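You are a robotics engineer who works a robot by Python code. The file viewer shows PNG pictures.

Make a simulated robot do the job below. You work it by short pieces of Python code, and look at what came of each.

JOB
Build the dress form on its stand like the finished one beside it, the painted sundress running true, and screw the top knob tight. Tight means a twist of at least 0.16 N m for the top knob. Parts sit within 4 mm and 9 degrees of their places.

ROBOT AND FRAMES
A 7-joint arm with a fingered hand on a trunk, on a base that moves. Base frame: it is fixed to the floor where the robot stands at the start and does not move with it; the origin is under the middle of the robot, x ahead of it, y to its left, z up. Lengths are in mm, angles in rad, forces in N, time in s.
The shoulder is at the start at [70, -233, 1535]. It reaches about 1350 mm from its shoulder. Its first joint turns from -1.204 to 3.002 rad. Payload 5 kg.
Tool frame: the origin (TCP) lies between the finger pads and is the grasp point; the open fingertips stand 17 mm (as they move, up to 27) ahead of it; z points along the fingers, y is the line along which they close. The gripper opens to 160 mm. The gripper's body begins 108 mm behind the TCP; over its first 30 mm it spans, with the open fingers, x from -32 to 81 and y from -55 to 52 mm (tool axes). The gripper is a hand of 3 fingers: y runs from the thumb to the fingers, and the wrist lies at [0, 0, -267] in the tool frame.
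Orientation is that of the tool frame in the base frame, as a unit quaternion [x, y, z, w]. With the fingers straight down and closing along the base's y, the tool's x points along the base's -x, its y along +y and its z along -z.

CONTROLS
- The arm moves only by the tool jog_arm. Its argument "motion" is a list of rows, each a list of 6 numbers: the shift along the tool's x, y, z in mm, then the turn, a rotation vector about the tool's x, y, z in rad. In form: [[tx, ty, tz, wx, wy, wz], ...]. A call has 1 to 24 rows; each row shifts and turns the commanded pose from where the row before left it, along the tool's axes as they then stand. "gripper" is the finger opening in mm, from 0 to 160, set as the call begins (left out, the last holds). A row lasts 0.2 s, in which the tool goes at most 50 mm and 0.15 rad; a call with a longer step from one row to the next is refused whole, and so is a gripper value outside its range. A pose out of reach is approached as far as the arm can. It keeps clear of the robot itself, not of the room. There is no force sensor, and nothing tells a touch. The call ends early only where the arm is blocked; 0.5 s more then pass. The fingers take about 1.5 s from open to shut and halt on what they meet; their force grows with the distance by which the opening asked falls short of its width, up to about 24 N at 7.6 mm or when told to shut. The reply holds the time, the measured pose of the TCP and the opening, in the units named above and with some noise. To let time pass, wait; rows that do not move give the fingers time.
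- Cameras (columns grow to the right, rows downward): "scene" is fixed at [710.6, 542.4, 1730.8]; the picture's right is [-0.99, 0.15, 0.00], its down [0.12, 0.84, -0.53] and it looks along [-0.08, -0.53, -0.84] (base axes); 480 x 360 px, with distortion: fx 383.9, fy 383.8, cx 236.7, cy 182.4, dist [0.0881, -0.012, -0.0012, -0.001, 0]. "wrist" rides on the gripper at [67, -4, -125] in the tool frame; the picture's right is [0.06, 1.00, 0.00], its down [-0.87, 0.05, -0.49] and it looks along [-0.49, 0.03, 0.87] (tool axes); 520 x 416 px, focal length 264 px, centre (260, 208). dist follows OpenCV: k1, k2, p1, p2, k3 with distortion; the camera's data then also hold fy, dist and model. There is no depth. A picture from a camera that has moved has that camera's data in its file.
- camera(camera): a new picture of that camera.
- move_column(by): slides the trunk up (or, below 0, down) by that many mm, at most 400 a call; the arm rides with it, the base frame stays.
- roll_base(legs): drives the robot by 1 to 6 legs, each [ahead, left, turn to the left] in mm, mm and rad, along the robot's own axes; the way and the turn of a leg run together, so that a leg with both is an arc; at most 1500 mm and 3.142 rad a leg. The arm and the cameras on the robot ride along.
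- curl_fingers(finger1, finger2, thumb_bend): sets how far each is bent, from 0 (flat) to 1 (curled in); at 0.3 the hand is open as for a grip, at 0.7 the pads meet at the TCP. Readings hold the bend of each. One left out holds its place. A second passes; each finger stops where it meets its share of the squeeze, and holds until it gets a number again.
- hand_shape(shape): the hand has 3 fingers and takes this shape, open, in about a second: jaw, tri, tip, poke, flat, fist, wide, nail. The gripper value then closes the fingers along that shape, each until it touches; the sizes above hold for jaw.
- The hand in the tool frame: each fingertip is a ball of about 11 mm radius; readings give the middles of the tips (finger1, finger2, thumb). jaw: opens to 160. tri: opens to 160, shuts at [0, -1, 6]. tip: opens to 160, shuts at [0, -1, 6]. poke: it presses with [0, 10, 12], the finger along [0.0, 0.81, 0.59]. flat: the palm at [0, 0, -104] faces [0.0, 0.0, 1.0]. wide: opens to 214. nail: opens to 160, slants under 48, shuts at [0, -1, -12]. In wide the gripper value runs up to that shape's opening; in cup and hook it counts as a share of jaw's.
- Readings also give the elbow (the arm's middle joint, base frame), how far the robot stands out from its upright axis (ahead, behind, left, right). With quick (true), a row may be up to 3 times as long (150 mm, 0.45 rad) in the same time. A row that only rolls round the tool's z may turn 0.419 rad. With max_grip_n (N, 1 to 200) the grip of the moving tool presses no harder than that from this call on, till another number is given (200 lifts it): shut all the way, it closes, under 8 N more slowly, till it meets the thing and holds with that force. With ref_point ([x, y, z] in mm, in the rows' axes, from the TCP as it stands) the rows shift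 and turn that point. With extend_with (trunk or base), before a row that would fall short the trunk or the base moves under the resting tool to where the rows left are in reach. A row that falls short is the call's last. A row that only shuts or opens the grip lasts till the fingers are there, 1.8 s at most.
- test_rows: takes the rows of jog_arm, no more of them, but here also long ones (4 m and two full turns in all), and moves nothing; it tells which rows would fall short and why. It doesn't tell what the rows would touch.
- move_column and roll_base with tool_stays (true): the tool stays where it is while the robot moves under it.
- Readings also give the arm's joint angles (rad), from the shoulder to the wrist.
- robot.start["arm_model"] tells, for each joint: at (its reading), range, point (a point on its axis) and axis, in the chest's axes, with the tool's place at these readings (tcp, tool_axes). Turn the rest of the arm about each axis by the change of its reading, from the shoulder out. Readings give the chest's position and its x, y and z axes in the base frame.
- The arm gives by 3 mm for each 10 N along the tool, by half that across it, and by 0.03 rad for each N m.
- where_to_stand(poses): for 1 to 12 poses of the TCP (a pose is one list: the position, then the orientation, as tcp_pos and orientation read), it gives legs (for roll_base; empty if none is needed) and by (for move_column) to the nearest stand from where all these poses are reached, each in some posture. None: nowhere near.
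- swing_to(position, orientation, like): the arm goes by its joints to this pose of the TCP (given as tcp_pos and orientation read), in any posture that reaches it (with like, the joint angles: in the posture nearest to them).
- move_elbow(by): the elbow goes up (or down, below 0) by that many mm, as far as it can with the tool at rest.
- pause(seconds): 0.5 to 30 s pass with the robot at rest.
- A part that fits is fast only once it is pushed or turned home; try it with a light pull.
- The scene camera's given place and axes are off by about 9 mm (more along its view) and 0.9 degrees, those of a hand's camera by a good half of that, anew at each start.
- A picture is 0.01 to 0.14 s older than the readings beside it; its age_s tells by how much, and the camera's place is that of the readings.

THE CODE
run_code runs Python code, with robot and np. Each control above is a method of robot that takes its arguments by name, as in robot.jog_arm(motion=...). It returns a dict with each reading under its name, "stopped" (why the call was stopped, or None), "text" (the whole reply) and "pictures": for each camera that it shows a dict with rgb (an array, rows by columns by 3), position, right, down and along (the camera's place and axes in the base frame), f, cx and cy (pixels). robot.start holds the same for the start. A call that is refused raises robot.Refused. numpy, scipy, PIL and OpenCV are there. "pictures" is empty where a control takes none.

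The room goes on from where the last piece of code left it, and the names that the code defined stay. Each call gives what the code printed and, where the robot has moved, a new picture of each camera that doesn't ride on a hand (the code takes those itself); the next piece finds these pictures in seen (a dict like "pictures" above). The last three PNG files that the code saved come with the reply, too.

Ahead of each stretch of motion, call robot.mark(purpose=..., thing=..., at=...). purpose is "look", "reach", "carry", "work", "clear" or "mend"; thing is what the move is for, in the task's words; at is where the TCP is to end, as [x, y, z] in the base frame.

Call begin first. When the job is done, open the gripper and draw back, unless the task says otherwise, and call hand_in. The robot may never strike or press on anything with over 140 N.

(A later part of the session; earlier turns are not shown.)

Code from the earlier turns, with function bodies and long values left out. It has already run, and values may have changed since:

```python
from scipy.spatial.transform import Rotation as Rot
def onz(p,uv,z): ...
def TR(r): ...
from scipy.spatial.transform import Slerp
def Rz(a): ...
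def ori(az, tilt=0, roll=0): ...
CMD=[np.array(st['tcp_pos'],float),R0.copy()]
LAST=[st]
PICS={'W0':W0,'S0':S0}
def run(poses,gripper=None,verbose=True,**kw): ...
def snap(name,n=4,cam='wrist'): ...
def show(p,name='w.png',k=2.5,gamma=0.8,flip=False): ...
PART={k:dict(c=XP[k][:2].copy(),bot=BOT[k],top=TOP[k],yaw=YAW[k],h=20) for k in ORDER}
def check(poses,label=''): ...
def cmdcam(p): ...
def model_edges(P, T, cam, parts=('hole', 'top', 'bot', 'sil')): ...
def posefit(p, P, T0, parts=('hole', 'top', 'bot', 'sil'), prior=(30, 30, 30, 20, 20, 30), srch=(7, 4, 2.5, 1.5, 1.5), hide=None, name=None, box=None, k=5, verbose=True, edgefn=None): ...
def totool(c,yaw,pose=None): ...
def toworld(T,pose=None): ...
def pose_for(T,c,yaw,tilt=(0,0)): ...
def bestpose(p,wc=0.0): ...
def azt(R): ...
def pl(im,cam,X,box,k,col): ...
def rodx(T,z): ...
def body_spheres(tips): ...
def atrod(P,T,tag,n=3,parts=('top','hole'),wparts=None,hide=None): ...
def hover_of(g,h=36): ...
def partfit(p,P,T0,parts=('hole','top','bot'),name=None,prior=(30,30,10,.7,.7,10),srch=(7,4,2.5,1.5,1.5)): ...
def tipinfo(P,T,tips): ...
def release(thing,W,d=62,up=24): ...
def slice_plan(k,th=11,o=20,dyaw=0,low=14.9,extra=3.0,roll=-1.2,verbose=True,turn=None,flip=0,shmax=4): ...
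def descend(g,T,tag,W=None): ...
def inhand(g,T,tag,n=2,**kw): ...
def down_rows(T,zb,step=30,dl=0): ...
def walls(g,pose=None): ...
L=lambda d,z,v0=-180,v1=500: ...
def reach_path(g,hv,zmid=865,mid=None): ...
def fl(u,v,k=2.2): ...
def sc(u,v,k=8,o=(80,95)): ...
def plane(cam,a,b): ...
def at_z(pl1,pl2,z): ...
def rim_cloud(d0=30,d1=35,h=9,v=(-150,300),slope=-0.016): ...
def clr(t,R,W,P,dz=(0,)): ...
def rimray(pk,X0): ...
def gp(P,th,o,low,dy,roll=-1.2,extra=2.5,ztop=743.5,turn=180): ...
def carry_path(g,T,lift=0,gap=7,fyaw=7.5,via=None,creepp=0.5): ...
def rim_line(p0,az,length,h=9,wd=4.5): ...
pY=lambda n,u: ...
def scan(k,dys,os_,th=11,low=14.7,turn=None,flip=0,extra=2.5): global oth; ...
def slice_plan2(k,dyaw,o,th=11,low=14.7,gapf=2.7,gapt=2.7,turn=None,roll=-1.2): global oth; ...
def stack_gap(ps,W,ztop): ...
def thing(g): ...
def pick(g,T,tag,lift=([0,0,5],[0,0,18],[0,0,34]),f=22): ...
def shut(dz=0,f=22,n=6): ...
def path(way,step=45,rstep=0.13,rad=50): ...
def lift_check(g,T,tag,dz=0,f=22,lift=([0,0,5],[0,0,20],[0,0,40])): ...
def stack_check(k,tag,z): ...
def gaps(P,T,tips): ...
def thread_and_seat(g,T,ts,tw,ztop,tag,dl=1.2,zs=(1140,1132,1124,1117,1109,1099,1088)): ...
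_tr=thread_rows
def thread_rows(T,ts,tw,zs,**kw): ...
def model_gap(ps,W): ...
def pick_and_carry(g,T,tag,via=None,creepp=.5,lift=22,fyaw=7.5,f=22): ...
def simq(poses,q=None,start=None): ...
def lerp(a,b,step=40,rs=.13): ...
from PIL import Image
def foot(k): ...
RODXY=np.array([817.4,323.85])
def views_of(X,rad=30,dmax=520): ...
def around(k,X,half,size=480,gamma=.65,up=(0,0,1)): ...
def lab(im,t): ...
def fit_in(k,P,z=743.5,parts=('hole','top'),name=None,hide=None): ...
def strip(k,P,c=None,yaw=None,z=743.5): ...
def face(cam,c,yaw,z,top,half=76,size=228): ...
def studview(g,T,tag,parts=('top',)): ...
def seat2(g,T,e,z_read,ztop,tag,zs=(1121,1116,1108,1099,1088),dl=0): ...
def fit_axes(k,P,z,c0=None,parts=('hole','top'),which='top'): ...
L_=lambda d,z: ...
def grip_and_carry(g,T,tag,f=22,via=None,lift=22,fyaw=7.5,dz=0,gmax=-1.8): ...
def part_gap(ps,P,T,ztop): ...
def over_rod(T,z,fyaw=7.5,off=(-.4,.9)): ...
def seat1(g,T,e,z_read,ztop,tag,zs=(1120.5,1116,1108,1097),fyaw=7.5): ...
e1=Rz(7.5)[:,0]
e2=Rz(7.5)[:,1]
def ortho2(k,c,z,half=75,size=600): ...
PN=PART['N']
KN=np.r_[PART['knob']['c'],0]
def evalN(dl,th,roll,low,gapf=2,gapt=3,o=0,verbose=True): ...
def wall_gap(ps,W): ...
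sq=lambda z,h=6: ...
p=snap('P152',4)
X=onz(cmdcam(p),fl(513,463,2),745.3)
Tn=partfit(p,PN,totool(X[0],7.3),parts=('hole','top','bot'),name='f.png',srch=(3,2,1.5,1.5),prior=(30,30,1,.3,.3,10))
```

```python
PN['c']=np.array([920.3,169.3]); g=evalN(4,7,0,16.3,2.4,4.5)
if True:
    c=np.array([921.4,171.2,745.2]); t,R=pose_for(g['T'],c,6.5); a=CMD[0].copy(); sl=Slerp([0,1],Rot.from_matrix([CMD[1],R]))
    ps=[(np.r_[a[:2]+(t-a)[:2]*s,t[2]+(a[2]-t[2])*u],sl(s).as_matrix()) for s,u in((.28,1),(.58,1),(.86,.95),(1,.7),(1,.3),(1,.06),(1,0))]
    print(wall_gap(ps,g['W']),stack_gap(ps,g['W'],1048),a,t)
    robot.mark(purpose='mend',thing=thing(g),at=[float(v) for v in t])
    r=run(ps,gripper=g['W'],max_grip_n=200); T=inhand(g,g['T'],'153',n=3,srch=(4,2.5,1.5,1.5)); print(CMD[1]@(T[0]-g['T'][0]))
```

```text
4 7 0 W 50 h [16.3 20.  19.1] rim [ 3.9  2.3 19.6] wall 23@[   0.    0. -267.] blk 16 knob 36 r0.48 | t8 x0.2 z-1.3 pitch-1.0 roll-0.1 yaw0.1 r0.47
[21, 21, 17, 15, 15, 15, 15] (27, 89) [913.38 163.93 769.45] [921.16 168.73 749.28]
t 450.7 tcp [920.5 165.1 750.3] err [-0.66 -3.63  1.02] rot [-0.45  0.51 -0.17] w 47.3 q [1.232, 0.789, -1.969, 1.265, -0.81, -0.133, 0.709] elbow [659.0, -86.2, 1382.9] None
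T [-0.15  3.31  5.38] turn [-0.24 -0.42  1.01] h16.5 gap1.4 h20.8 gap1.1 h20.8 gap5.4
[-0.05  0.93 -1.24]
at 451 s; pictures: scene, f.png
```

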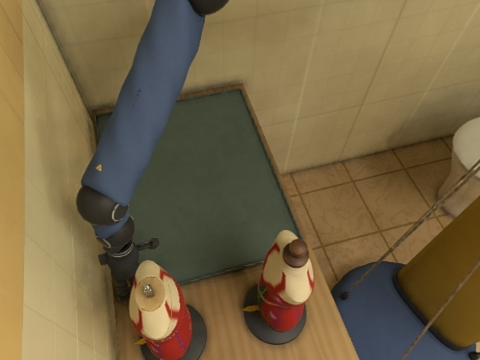

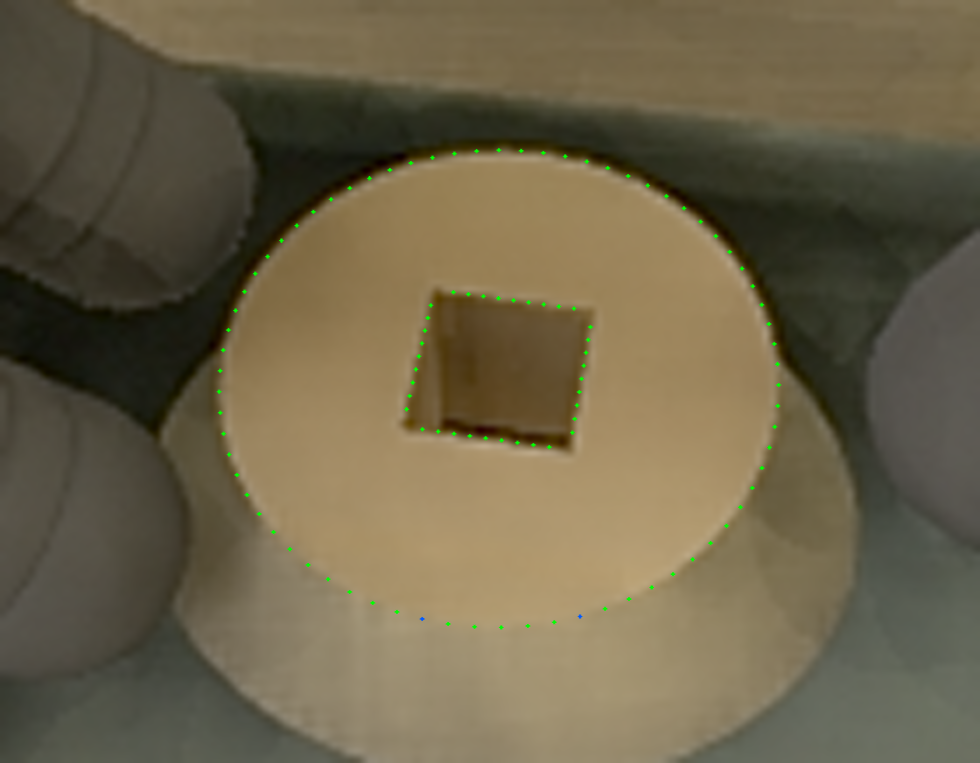

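```python
a=CMD[0].copy(); R=CMD[1]; off=lambda x,y,z=0:a+e1*x+e2*y+[0,0,z]
ps=[(off(0,0,-.6),R),(off(0,-2,-1.2),R),(off(0,-4,-1.4),R)]+[(off(x,y,-1.5),R) for x,y in((-1,-14),(-4,-32),(-13,-52),(-28,-72),(-44,-89),(-54,-98),(-57,-100))]
def knob_gap(ps,W):
    S=body_spheres([(15,W/2+11,6),(-15,W/2+11,6),(0,-W/2-12,5)]); out=[]
    for t,R in ps:
        XS=S[:,:3]@R.T+t; out.append(round((np.hypot(np.clip(np.hypot(*(XS[:,:2]-KN[:2]).T)-15,0,None),np.clip(XS[:,2]-758,0,None))-S[:,3]).min()))
    return out
print(knob_gap(ps,42))
if check(ps):
    robot.mark(purpose='mend',thing=thing(g),at=[float(v) for v in ps[-1][0]])
    r=run(ps,gripper=37,max_grip_n=5); T=inhand(g,T,'154',n=3,srch=(6,4,2.5,1.5,1.5)); print(toworld(T),toworld(T,bestpose(PICS['P154'])))
```

```text
[37, 36, 35, 28, 18, 6, -2, 6, 15, 17]
 n 10 err 0.0 arm clear [ 41. 215. 111.] hand-model 247 swing 123..126 marg [1.74 1.2  0.57 1.12 0.67 1.85 2.3 ] qend [ 1.22  0.97 -2.    1.4  -0.73 -0.15  0.64]
    every row is in reach
t 453.3 tcp [875.2  60.  748.3] err [-2.5  -2.14  0.52] rot [-0.31  0.18 -0.06] w 35.5 q [1.223, 0.963, -2.005, 1.4, -0.738, -0.161, 0.646] elbow [620.3, -174.8, 1399.6] None
T [-1.74  1.74  5.21] turn [-0.26 -0.08  1.14] h16.2 gap-1.0 h20.1 gap-1.7 h20.1 gap-1.8
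(array([879.71,  64.29, 742.82]), np.float64(5.39984193459164), array([-0.01, -0.41])) (array([877.49,  62.42, 743.51]), np.float64(5.335077930578308), array([ 0.13, -0.22]))
at 453 s; pictures: scene, f.png
```

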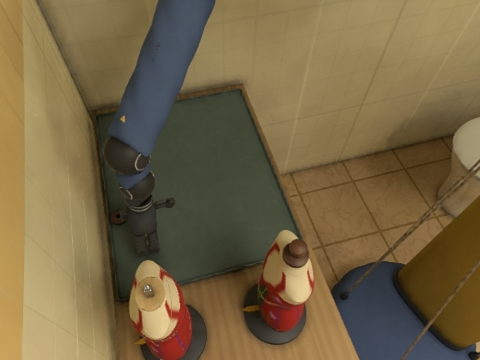

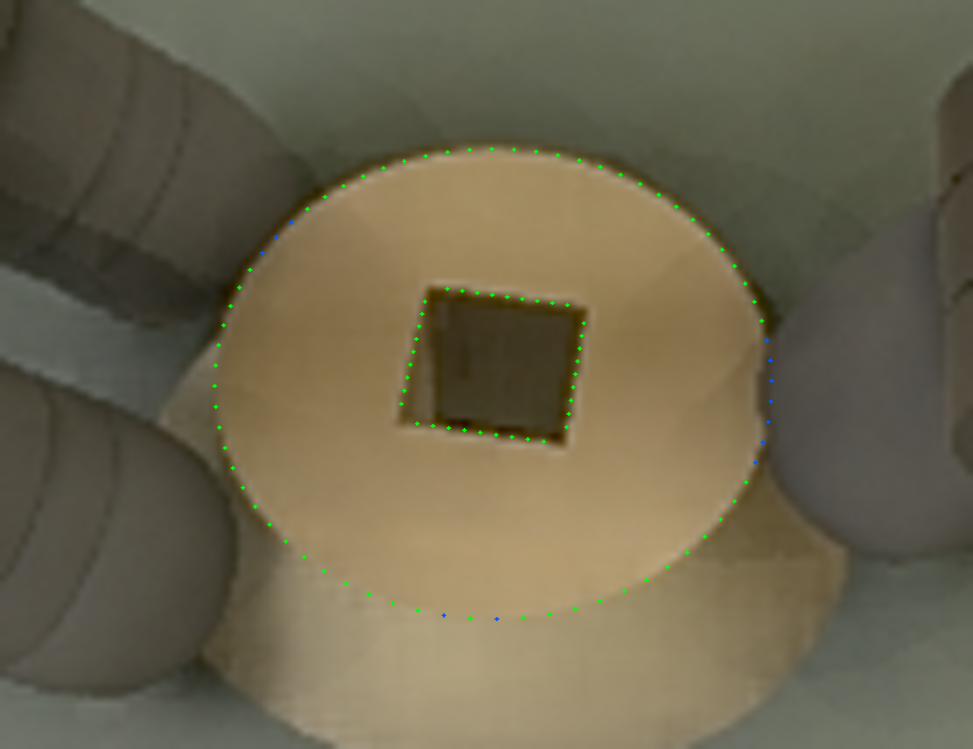

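```python
cN,yN,_=toworld(T); PN['c']=toworld(T,bestpose(PICS['P154']))[0][:2]
for roll in(-2,-1,0): evalN(90,0,roll,14.8,9.5,8)
g=evalN(90,0,-1.3,14.8,9.5,8); g['yaw']=yN; t,R=pose_for(g['T'],cN,yN); g['t'],g['R']=t,R
a=CMD[0].copy(); sl=Slerp([0,1],Rot.from_matrix([CMD[1],R])); n=11
ps=[(a,CMD[1])]+[(a+(t-a)*s*[1,1,0]+[0,0,(t-a)[2]*max(0,(s-.3)/.7)],sl(s).as_matrix()) for s in np.arange(1,n+1)/n]
kg=knob_gap(ps,g['W']); wg=wall_gap(ps,g['W']); print(kg,wg,g['W'])
tp=np.array([(15,g['W']/2+11,6),(-15,g['W']/2+11,6),(0,-g['W']/2-12,5)])
for t_,R_ in ps[::2]: print(tipinfo(PN,totool(cN,yN,(t_,R_)),tp))
okk=min(kg)>2 and min(wg)>8 and check(ps)
```

```text
90 0 -2 W 60 h [15.1 15.1 13.3] rim [116.7 117.2  33.5] wall 17@[  0. -72. -55.] blk 89 knob 59 r0.24 | t8 x-0.0 z-0.7 pitch0.0 roll0.1 yaw-0.0 r0.24
90 0 -1 W 59 h [15.  15.  14.5] rim [116.7 117.2  33.8] wall 18@[  0. -72. -55.] blk 92 knob 59 r0.27 | t8 x-0.0 z-0.7 pitch0.0 roll0.2 yaw-0.0 r0.26
90 0 0 W 59 h [14.8 14.8 15.8] rim [116.7 117.2  34.2] wall 19@[  0. -72. -55.] blk 95 knob 59 r0.29 | t8 x-0.0 z-0.7 pitch0.0 roll0.4 yaw-0.0 r0.28
90 0 -1.3 W 59 h [15.  15.  14.1] rim [116.7 117.2  33.7] wall 18@[  0. -72. -55.] blk 91 knob 59 r0.26 | t8 x-0.0 z-0.7 pitch0.0 roll0.2 yaw-0.0 r0.26
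[12, 12, 10, 10, 12, 16, 22, 28, 35, 42, 48, 55] [72, 70, 70, 64, 54, 45, 37, 31, 25, 20, 17, 15] 59.35484650262026
h17.2 gap7.6 h20.8 gap7.7 h20.0 gap8.4
h17.1 gap8.7 h20.1 gap8.0 h20.4 gap8.0
h16.8 gap9.5 h19.1 gap8.3 h20.1 gap7.7
h16.1 gap9.7 h17.6 gap8.5 h18.7 gap7.5
h15.5 gap9.6 h16.3 gap8.7 h17.1 gap7.6
h15.1 gap9.1 h15.4 gap8.7 h15.2 gap7.8
 n 12 err 0.0 arm clear [ 59. 244. 202.] hand-model 262 swing 126..141 marg [1.57 1.22 0.21 1.11 0.73 1.85 2.3 ] qend [ 1.4   0.81 -2.35  1.29 -0.68  0.12 -0.7 ]
    every row is in reach
at 453 s; pictures: scene
```

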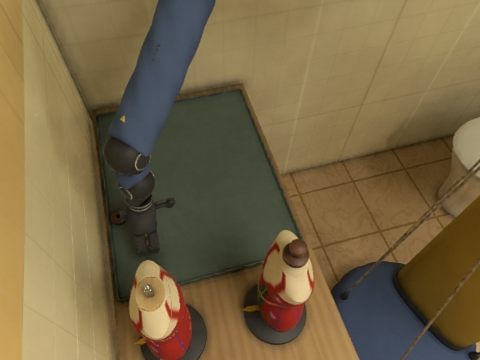

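```python
if okk:
    robot.mark(purpose='mend',thing=thing(g),at=[float(v) for v in ps[-1][0]])
    r=run(ps,gripper=56,max_grip_n=200); T=inhand(g,g['T'],'155',n=3,srch=(6,4,2.5,1.5,1.5)); d=CMD[1]@(T[0]-g['T'][0]); print(d); show(PICS['P155'],'w.png',2,.6,flip=True)
```

```text
t 456.9 tcp [880.1  61.6 743.5] err [-0.62 -2.78  0.58] rot [-0.1  -0.01 -0.13] w 55.0 q [1.325, 0.853, -2.194, 1.279, -0.766, 0.065, -0.773] elbow [655.7, -120.3, 1419.6] None
T [-0.28  2.11  0.15] turn [ 0.15  0.21 -0.57] h13.8 gap4.9 h14.0 gap4.1 h14.0 gap7.4
[-1.12  0.18 -0.01]
at 457 s; pictures: scene, f.png, w.png
```

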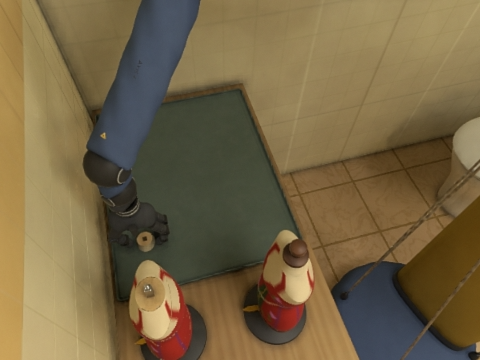

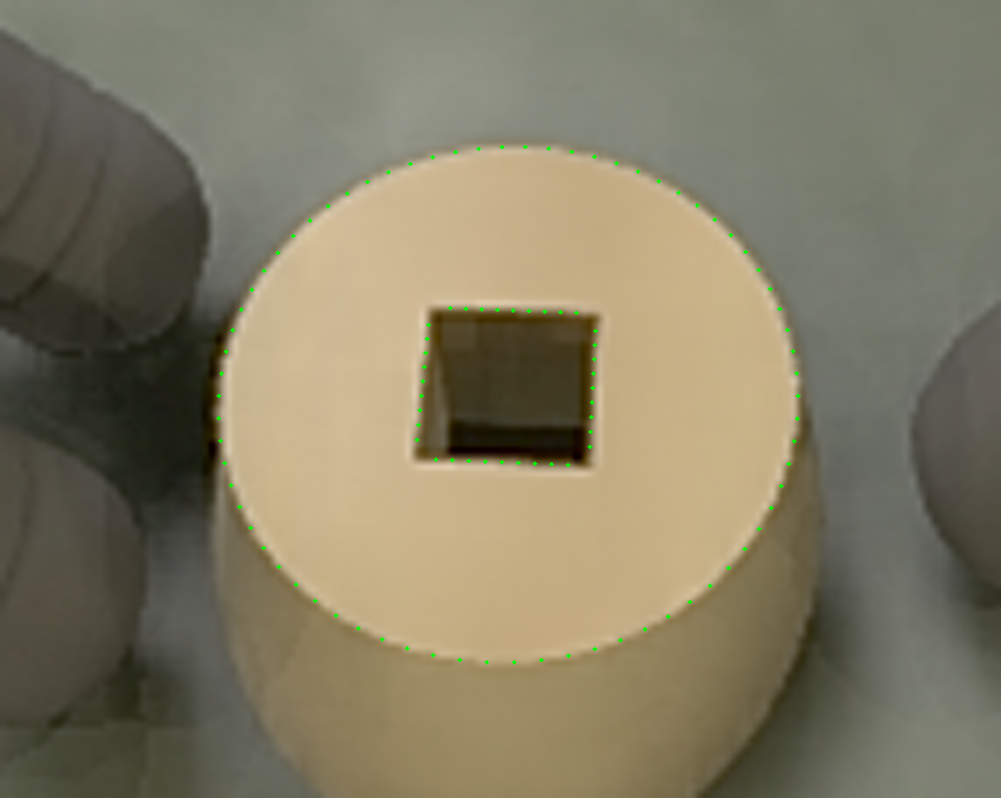

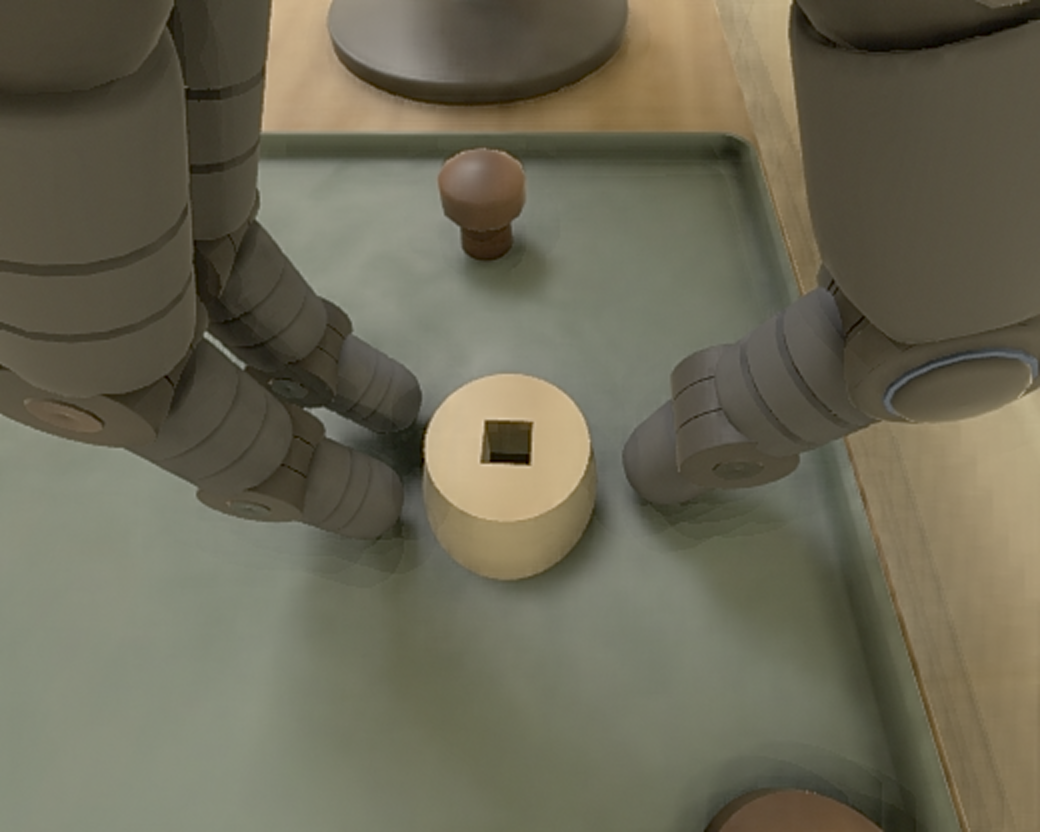

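```python
r=shut(0.8,22,6); T=inhand(g,T,'156b',srch=(5,4,3,2,1.5,1.5))
if gaps(g['P'],T,r['fingertips']).max()<-1.5:
    robot.mark(purpose='carry',thing=thing(g),at=[817.,324.,1145.])
    a=CMD[0].copy(); r=run([(a+v,CMD[1]) for v in(np.array([0,0,5.]),np.array([-1,1,20.]))]); T=inhand(g,T,'156c',srch=(5,4,3,2,1.5,1.5))
```

```text
t 458.9 tcp [880.3  61.4 743.6] err [-0.42 -2.98 -0.12] rot [ 0.04  0.33 -0.37] w 36.8 q [1.325, 0.852, -2.194, 1.278, -0.768, 0.066, -0.77] elbow [653.4, -119.3, 1419.5] None
[[14.7, 26.8, 6.0], [-14.6, 27.9, 6.0], [0.7, -30.2, 3.9]]
T [-0.66  1.2  -0.63] turn [ 0.66  0.98 -2.21] h14.0 gap-3.9 h14.5 gap-3.5 h14.4 gap-3.3
t 459.7 tcp [880.   63.5 764.6] err [ 0.28 -1.88  0.88] rot [ 0.05  0.16 -0.37] w 36.8 q [1.354, 0.874, -2.187, 1.318, -0.794, 0.052, -0.764] elbow [653.2, -130.6, 1429.6] None
T [-0.84  1.21 -0.19] turn [ 0.62  0.37 -2.29] h14.6 gap-3.7 h14.8 gap-3.6 h14.8 gap-3.1
at 460 s; pictures: scene, f.png
```

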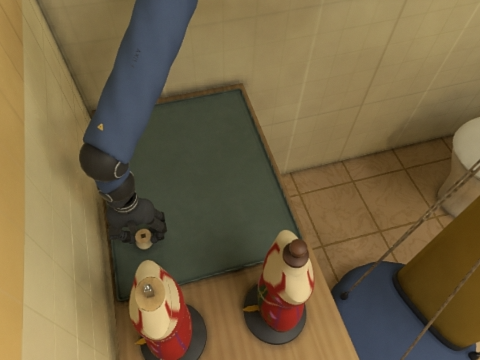

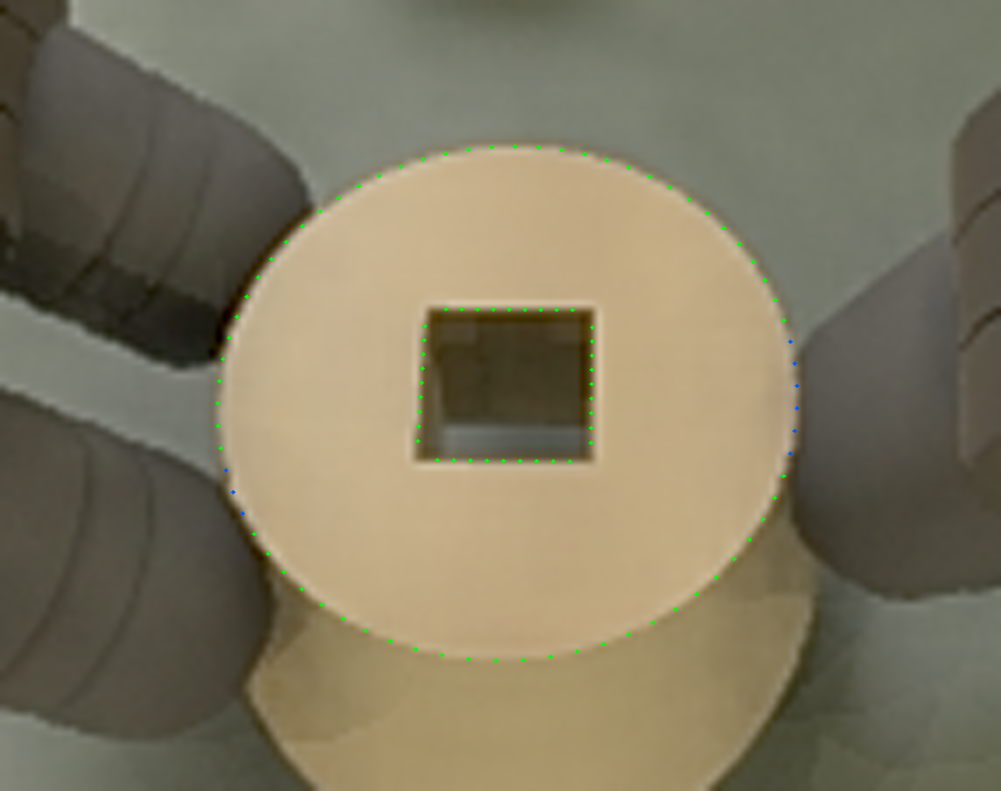

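```python
t1,R1=over_rod(T,1143,off=(-.9,1.4)); a=CMD[0].copy()
ps=path([(np.array([858,100,960.]),CMD[1],120),(np.array([835,200,1168.]),R1,110),(t1+[0,0,20],R1,40),(t1,R1)],rstep=.146)
pg=part_gap(ps,g['P'],T,1068); wg=wall_gap(ps,38); print(pg.min(0),pg[:-4].min(0),wg,model_gap(ps,40),stack_gap(ps,40,1050))
if pg[:-4,:2].min()>20 and pg[:,1].min()>6 and min(wg)>10 and check(ps):
    r=run(ps); T,ts,tw=atrod(g['P'],T,'157',n=2,parts=('hole','top'),wparts=g['parts']); print(tipinfo(g['P'],T,r['fingertips']))
```

```text
[ 51.32   7.6  206.73] [ 51.32  87.67 240.55] [18, 21, 25, 28, 31, 34, 36, 38, 39, 41, 42, 43, 43, 43] 166 (72, 19)
 n 14 err 0.0 arm clear [ 59. 264. 185.] hand-model 156 swing 115..132 marg [1.1  1.15 0.38 0.72 0.14 1.84 2.24] qend [ 1.81  0.75 -2.    1.77 -1.29  0.16 -0.28]
    every row is in reach
t 463.0 tcp [ 818.9  322.6 1141.9] err [ 1.13 -1.92 -0.87] rot [-0.23  0.32 -0.01] w 36.7 q [1.836, 0.742, -2.044, 1.772, -1.257, 0.166, -0.269] elbow [682.1, -56.0, 1635.9] None
T [-1.06  1.22  0.17] | cmd (array([ 816.45,  325.46, 1142.64]), np.float64(7.377060291067735), array([0.45, 0.13])) | read [ 818.51  324.19 1141.93] 7.3 [0.59 0.25]
scene [ 818.32  322.81 1141.96] yaw 6.1 83 0.12 off rod: scene [ 0.92 -1.04] read [1.11 0.34]
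h14.7 gap-3.6 h14.9 gap-3.7 h15.5 gap-2.9
at 463 s; pictures: scene, f.png, s.png
```

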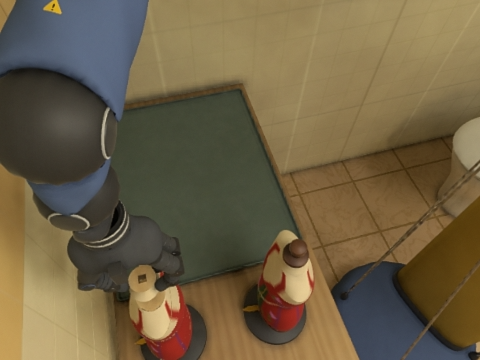

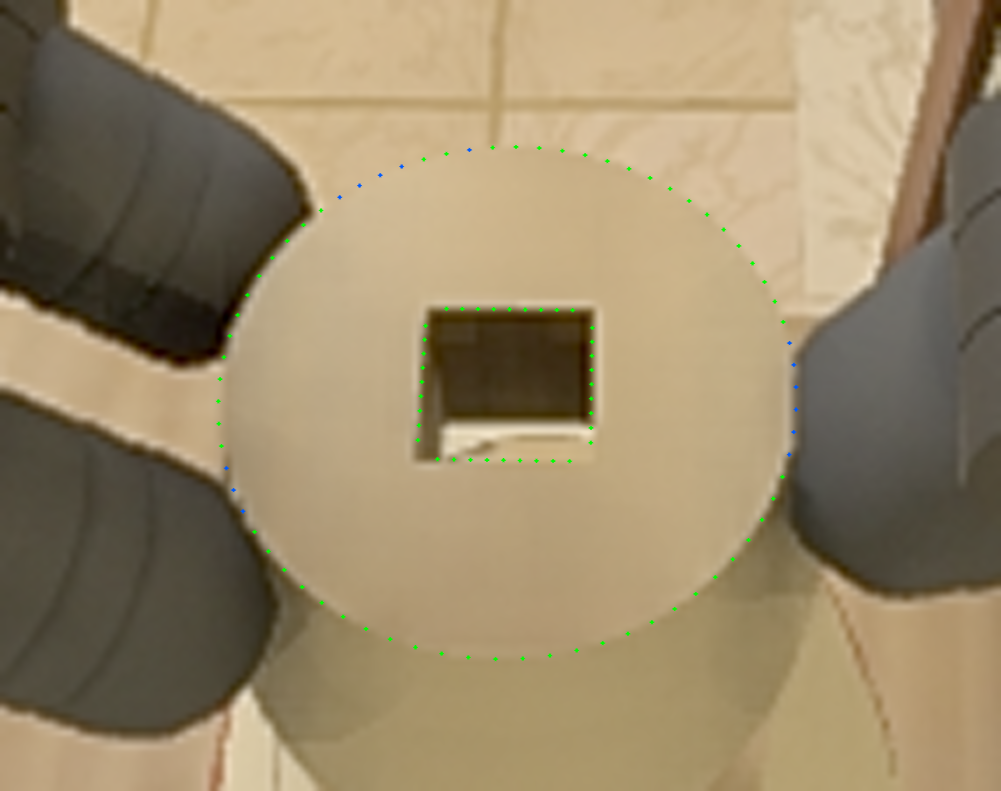

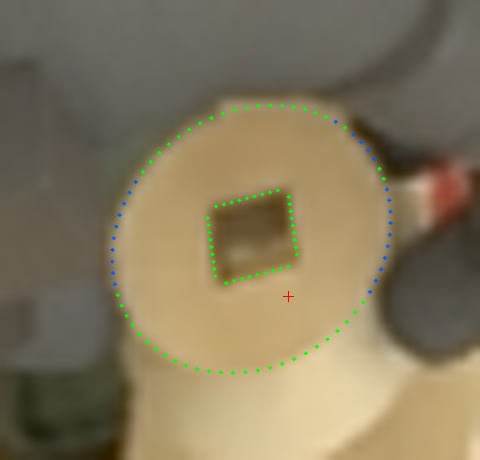

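```python
robot.mark(purpose='carry',thing=thing(g),at=[817.,324.,1088.])
m=np.r_[RODXY+[.4,-.6],tw[2]]; r=run(_tr(T,m,m,(1137,1129,1122.5)))
T,tw=studview(g,T,'158')
```

```text
t 464.0 tcp [ 817.4  323.6 1122.3] err [ 0.03 -1.52 -1.05] rot [-0.34  0.29 -0.22] w 36.6 q [1.808, 0.738, -2.047, 1.768, -1.237, 0.136, -0.267] elbow [686.6, -55.3, 1626.4] None
T [-0.97  1.11 -0.  ] read [ 816.56  324.61 1122.04] 7.3 [0.19 0.1 ] off [-0.84  0.76] cmd [ 816.18  325.99 1123.38]
at 464 s; pictures: scene, a.png
```

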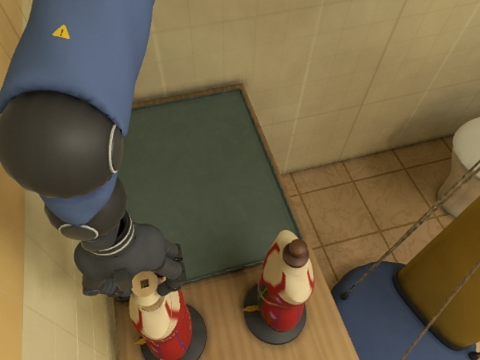

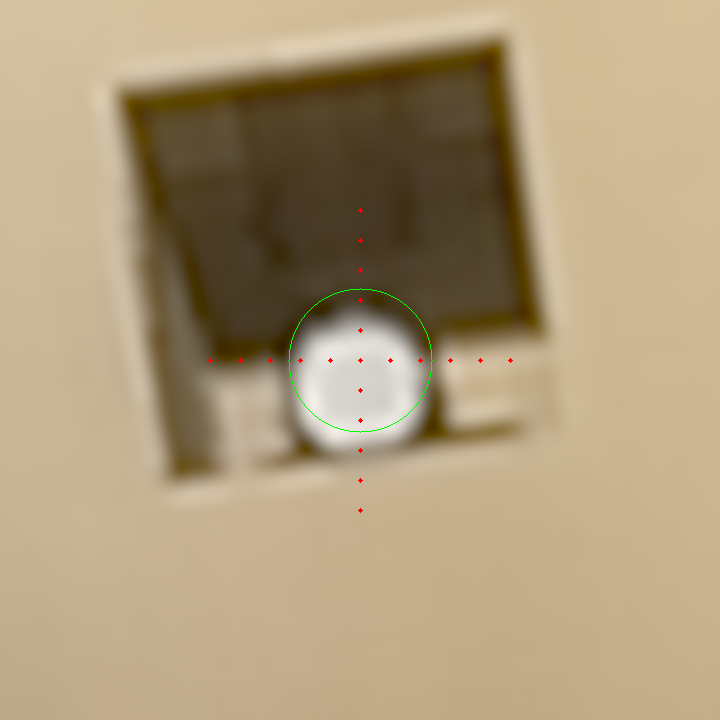

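```python
T=seat1(g,T,np.array([0,.5]),tw[2],1088,'159',zs=(1120.5,1116,1108))
```

```text
t 465.4 tcp [ 817.8  324.9 1090.9] err [0.41 0.25 0.79] rot [-0.25  0.47 -0.14] w 36.6 q [1.765, 0.733, -2.053, 1.749, -1.21, 0.106, -0.278] elbow [689.5, -48.3, 1606.0] None
T [-0.77  1.14 -0.44] turn [ 0.37  0.81 -2.11] h14.1 gap-3.8 h14.5 gap-3.5 h14.7 gap-3.2
seat (array([ 817.19,  325.29, 1091.14]), np.float64(7.375088058853224), array([-0.03,  0.58])) shift [ 0.2   0.04 -0.44]
at 465 s; pictures: scene, f.png
```

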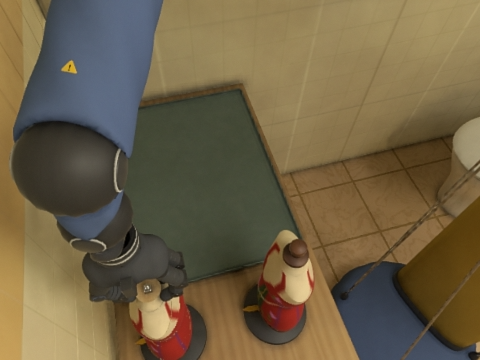

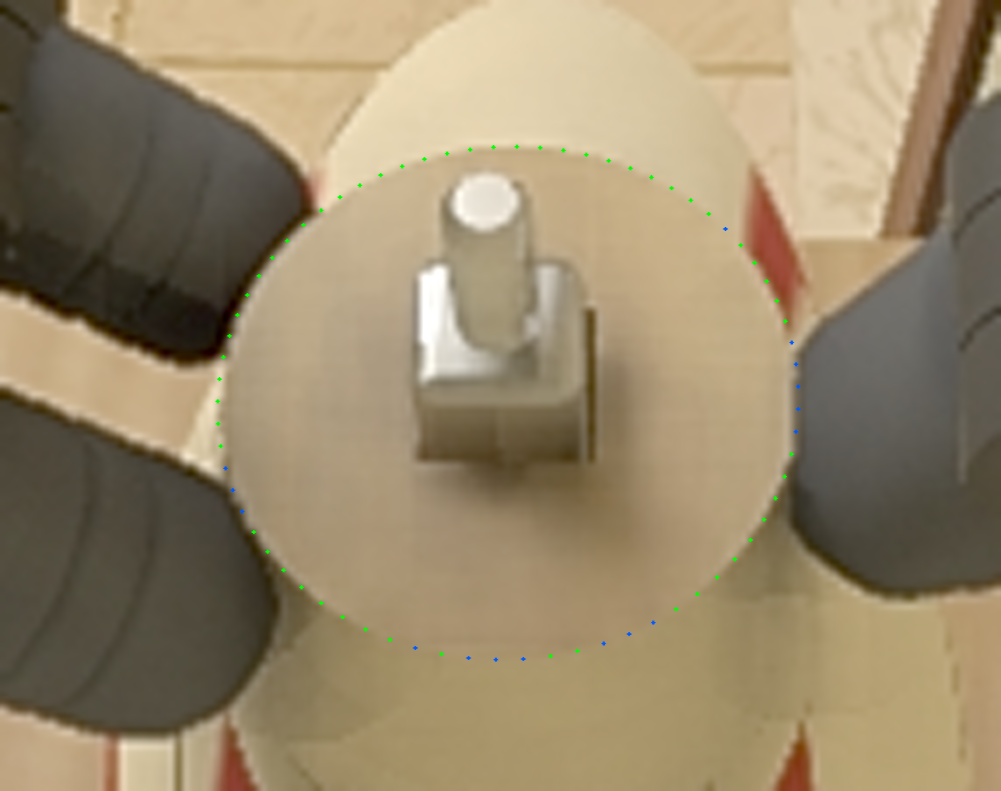

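```python
X=np.r_[PART['cap']['c'],729.]
Image.fromarray(np.vstack([np.hstack([lab(around(k,X,38,400),k) for k in('P21','P22','P24')]),np.hstack([lab(around(k,X,38,400),k) for k in('P7','P90','P120a')])])).save('b.png')
def cropf(k,box,z=4,gamma=.6):
    a=np.clip(PICS[k]['rgb'],0,255)[::-1,::-1][box[1]:box[3],box[0]:box[2]]; return lab(np.array(Image.fromarray(((a/255)**gamma*255).astype(np.uint8)).resize(((box[2]-box[0])*z,(box[3]-box[1])*z),Image.BICUBIC)),k)
Image.fromarray(np.vstack([np.hstack([cropf(k,(170,150,350,300)) for k in('P21','P22')]),np.hstack([cropf(k,(170,150,350,300)) for k in('P23','P24')])])).save('a.png')
for k in('P20','P21','P22','P23','P24','P28'): rd=PICS[k]['read']; print(k,rd['tcp_pos'],rd['width'],rd['fingertips'],np.round(azt(TR(rd)[1]),1))
print(PART['ptr'])
```

```text
P20 [819.6, 318.8, 767.9] 149.1 [[15.9, 81.9, 8.7], [-15.4, 84.3, 8.6], [-0.5, -89.1, 6.2]] [84.2 26.4]
P21 [874.6, -17.3, 785.8] 23.8 [[14.9, 22.6, -11.4], [-14.9, 23.0, -11.2], [0.2, -24.2, -13.4]] [-83.5   0.2]
P22 [872.3, -17.3, 729.7] 23.8 [[14.9, 22.6, -11.4], [-14.9, 23.0, -11.2], [0.2, -24.2, -13.4]] [-83.5   0.4]
P23 [874.7, -16.5, 727.3] 3.6 [[15.8, 12.1, -11.0], [-14.6, 12.0, -10.9], [-0.4, -15.2, -13.2]] [-83.5   0.3]
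P24 [874.5, -15.3, 788.0] 2.6 [[15.8, 12.1, -11.0], [-14.6, 12.0, -10.9], [0.9, -15.5, -13.3]] [-83.5   0.3]
P28 [862.5, 328.1, 1015.2] 2.2 [[15.7, 12.0, -10.9], [-14.8, 11.3, -11.5], [0.3, -14.4, -12.1]] [7.6 6.7]
{'c': array([870.3 ,  -0.01]), 'bot': (48, 12), 'top': (48, 12), 'yaw': 5, 'h': 8}
at 465 s; pictures: b.png, a.png
```

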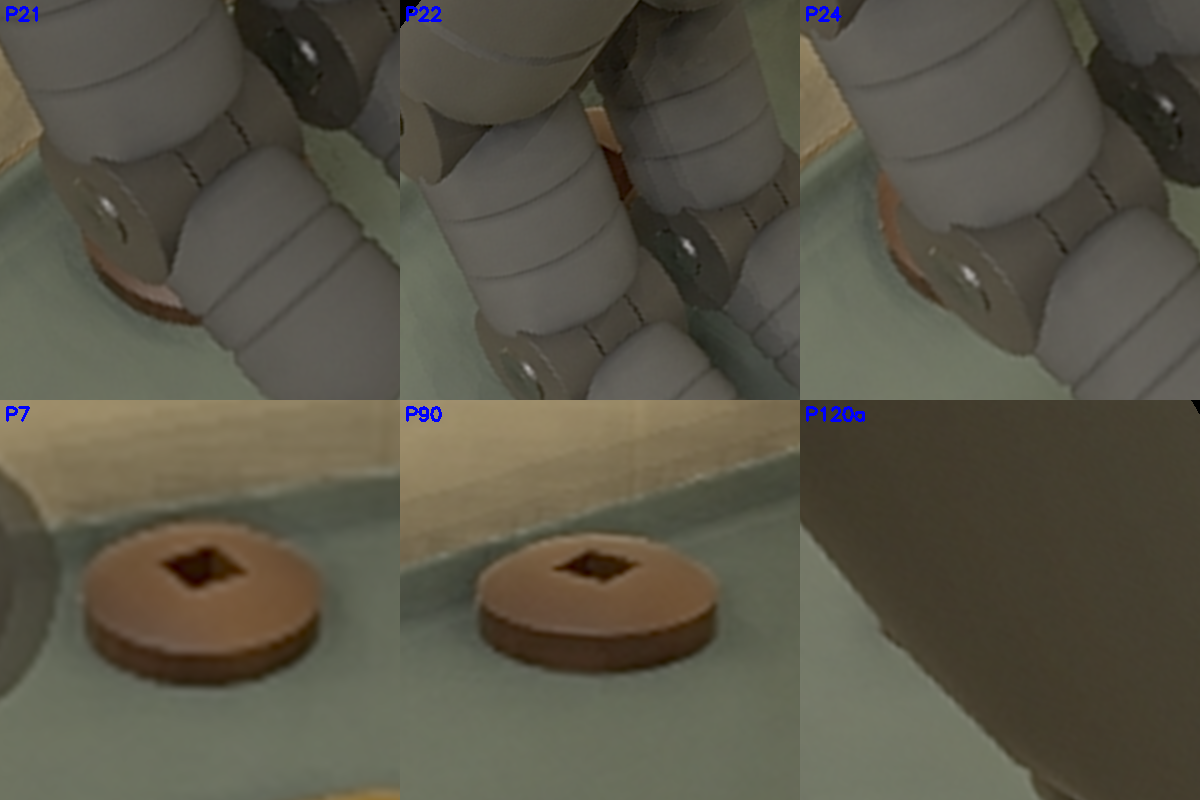

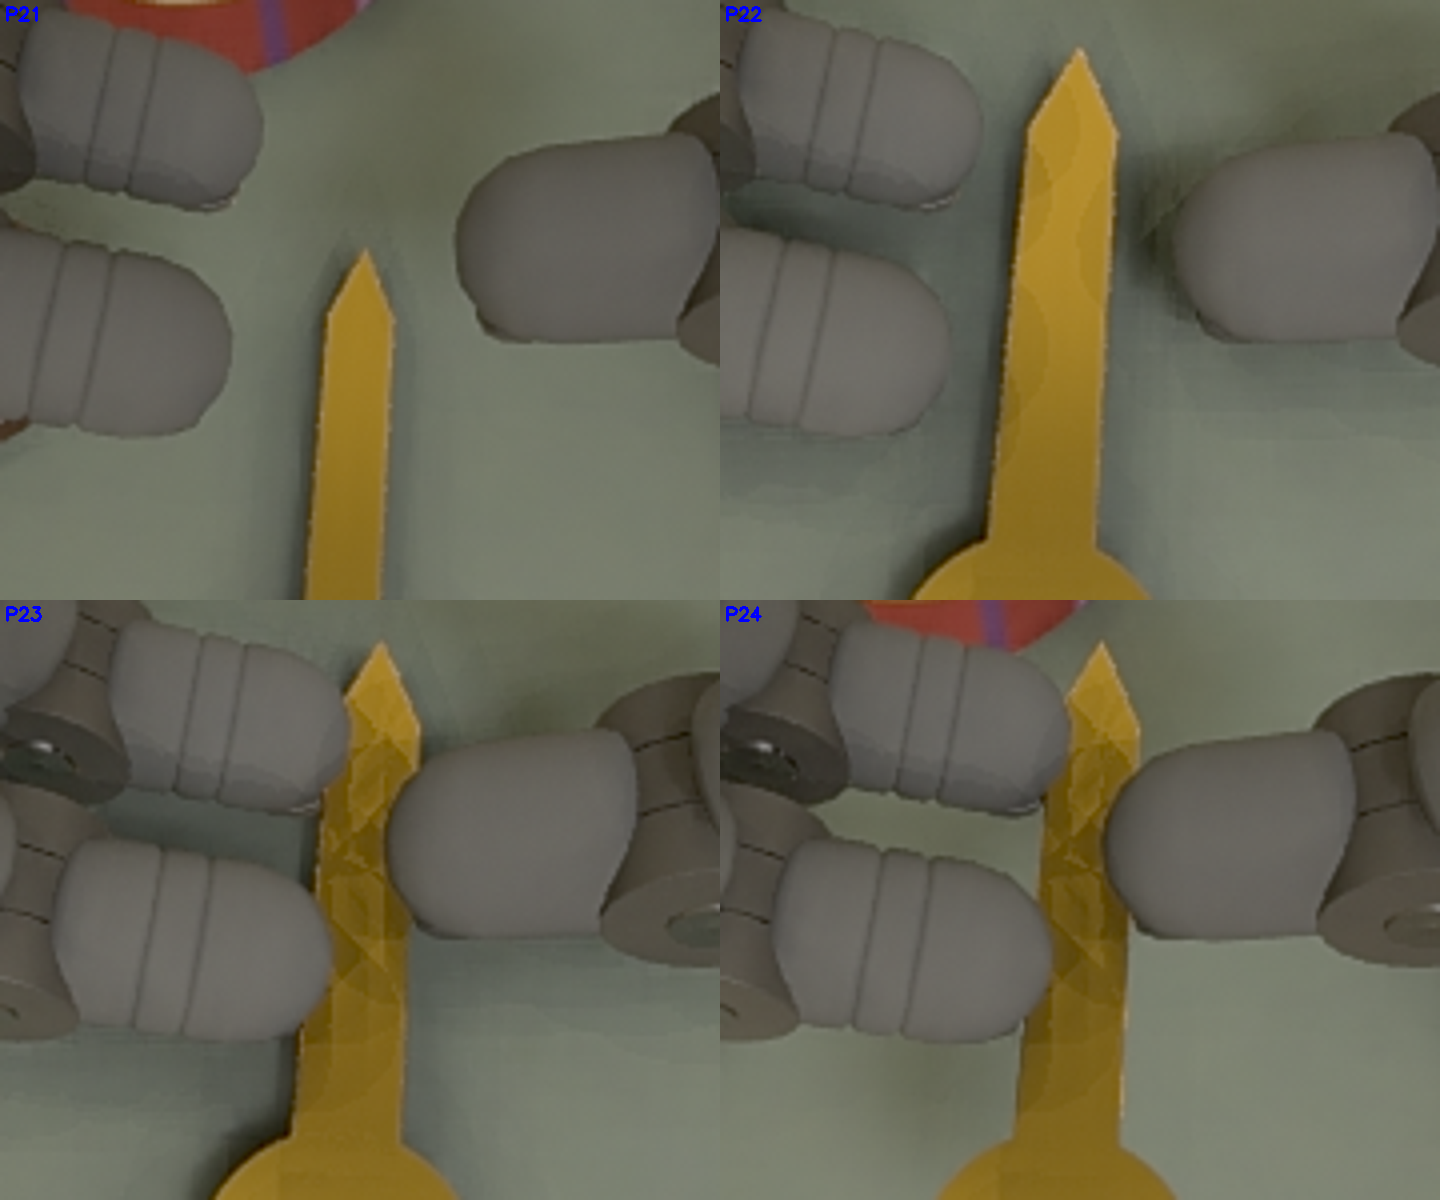

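```python
gN=g; CAP=PART['cap']; cc=np.r_[CAP['c'],0]
Rc=ori(20.8,5); tc=np.r_[CAP['c'],729.8]; hv=tc+[-4,0,42]
a=CMD[0].copy(); R=CMD[1]; u=R[:,0]*[1,1,0]
rel=[(a+u*8+[0,0,10],R),(a+u*32+[0,0,20],R),(a+u*62+[0,0,22],R)]; b=rel[-1][0]
CM=list(CMD); CMD[0]=b.copy()
ps=path([(np.array([848,140,1070.]),Rz(-16)@R,80),(np.array([915,5,880.]),Rz(12)@Rc,90),(hv+[-4,0,34],Rc,20),(hv,Rc)],rstep=0.146)
CMD[0],CMD[1]=CM
print(wall_gap([(a,R)]+rel,160),wall_gap(ps,160),wall_gap(ps+[(tc,Rc)],48),stack_gap(ps,160,1050),stack_gap(ps,48,1050)); okk=check(rel+ps)
```

```text
[15, 15, 16, 17] [16, 14, 12, 9, 10, 10, 11, 14, 20, 20, 18, 13, 11] [45, 43, 40, 37, 36, 34, 34, 34, 37, 35, 24, 13, 11, 7] (61, 78) (39, 54)
 n 16 err 0.0 arm clear [ 32. 273. 213.] hand-model 156 swing 118..132 marg [1.15 1.15 0.45 0.72 0.23 1.89 2.65] qend [ 1.28  0.96 -2.08  1.18 -0.73  0.08  0.34]
    every row is in reach
at 465 s; pictures: scene
```

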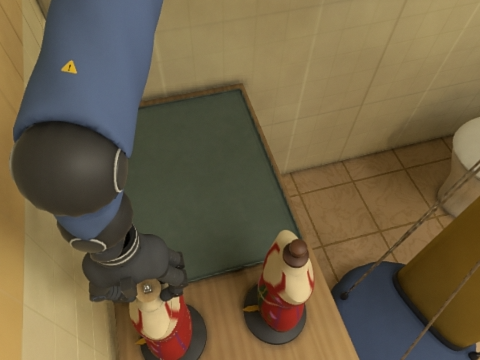

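```python
def cap_edges(P,T,cam,parts):
    Q=dict(top=(P['r'],P['r']),bot=(P['r'],P['r']),h=P['he']); d=P['hc']-P['he']; T2=(T[0]-T[1][:,2]*d,T[1])
    M_,Tn,lb=model_edges(Q,T2,cam,parts); M_=M_.copy(); M_[lb!='hole',2]-=d; return M_,Tn,lb
CAP.update(r=22.7,he=7.5,hc=11.5)
Rc=ori(20.8,6); tc=np.r_[CAP['c'],729.8]; hv=tc+[-4,0,42]
CM=list(CMD); CMD[0]=b.copy()
ps=path([(np.array([845,140,1070.]),Rz(-16)@R,80),(np.array([912,5,880.]),Rz(12)@Rc,90),(hv+[-4,0,34],Rc,20),(hv,Rc)],rstep=0.146)
CMD[0],CMD[1]=CM
print(wall_gap(ps+[(tc,Rc)],48))
if check(rel+ps):
    robot.mark(purpose='clear',thing=thing(gN),at=[float(v) for v in rel[-1][0]])
    r=robot.hand_shape(shape='nail'); LAST[0]=r; print(r['width'],r['fingertips'],r['stopped'])
    run(rel,max_grip_n=200); p=snap('P160',3); show(p,'a.png',2,.6,flip=True)
    robot.mark(purpose='reach',thing='neck cap',at=[float(v) for v in tc])
    r=run(ps,gripper=46); p=snap('P161',5); print(r['fingertips']); show(p,'w.png',2,.55,flip=True)
    T=posefit(p,CAP,totool([*CAP['c'],735],20.8),parts=('hole','top','bot'),prior=(30,30,3,.5,.5,10),edgefn=cap_edges,name='f.png'); print(toworld(T),toworld(T,bestpose(p)))
```

```text
[45, 44, 43, 40, 39, 38, 37, 38, 40, 38, 27, 16, 13, 9]
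 n 16 err 0.0 arm clear [ 37. 273. 213.] hand-model 156 swing 118..132 marg [1.15 1.15 0.45 0.72 0.23 1.89 2.65] qend [ 1.28  0.97 -2.08  1.19 -0.71  0.06  0.34]
    every row is in reach
159.8 [[14.5, 85.8, 7.6], [-15.3, 83.9, 8.9], [0.0, -90.1, 6.2]] None
t 467.4 tcp [ 824.2  262.4 1113.2] err [ 0.97 -0.53  1.09] rot [-0.    0.24 -0.14] w 159.7 q [1.829, 0.834, -2.08, 1.798, -1.232, 0.122, -0.337] elbow [668.0, -106.7, 1617.0] None
t 470.5 tcp [946.7 -26.9 772.3] err [ 0.2  -1.56  0.5 ] rot [-0.25  0.47 -0.03] w 43.7 q [1.288, 0.972, -2.073, 1.197, -0.731, 0.056, 0.337] elbow [625.2, -179.0, 1424.4] None
[[14.9, 32.7, -12.2], [-14.5, 32.6, -11.3], [0.6, -34.4, -13.2]]
fit dx [ 0.27  2.07  1.83 -0.07 -0.67 -1.38] sd [0.11 0.06 0.28 0.34 0.38 1.16] n 128 medres {np.str_('hole'): 0.19, np.str_('top'): 0.09, np.str_('bot'): 0.05}
(array([950.02, -23.31, 736.83]), np.float64(19.420590783750068), array([-0.65, -0.16])) (array([949.83, -25.41, 737.5 ]), np.float64(19.419073149947295), array([-0.35,  0.03]))
at 471 s; pictures: scene, a.png, w.png, f.png
```

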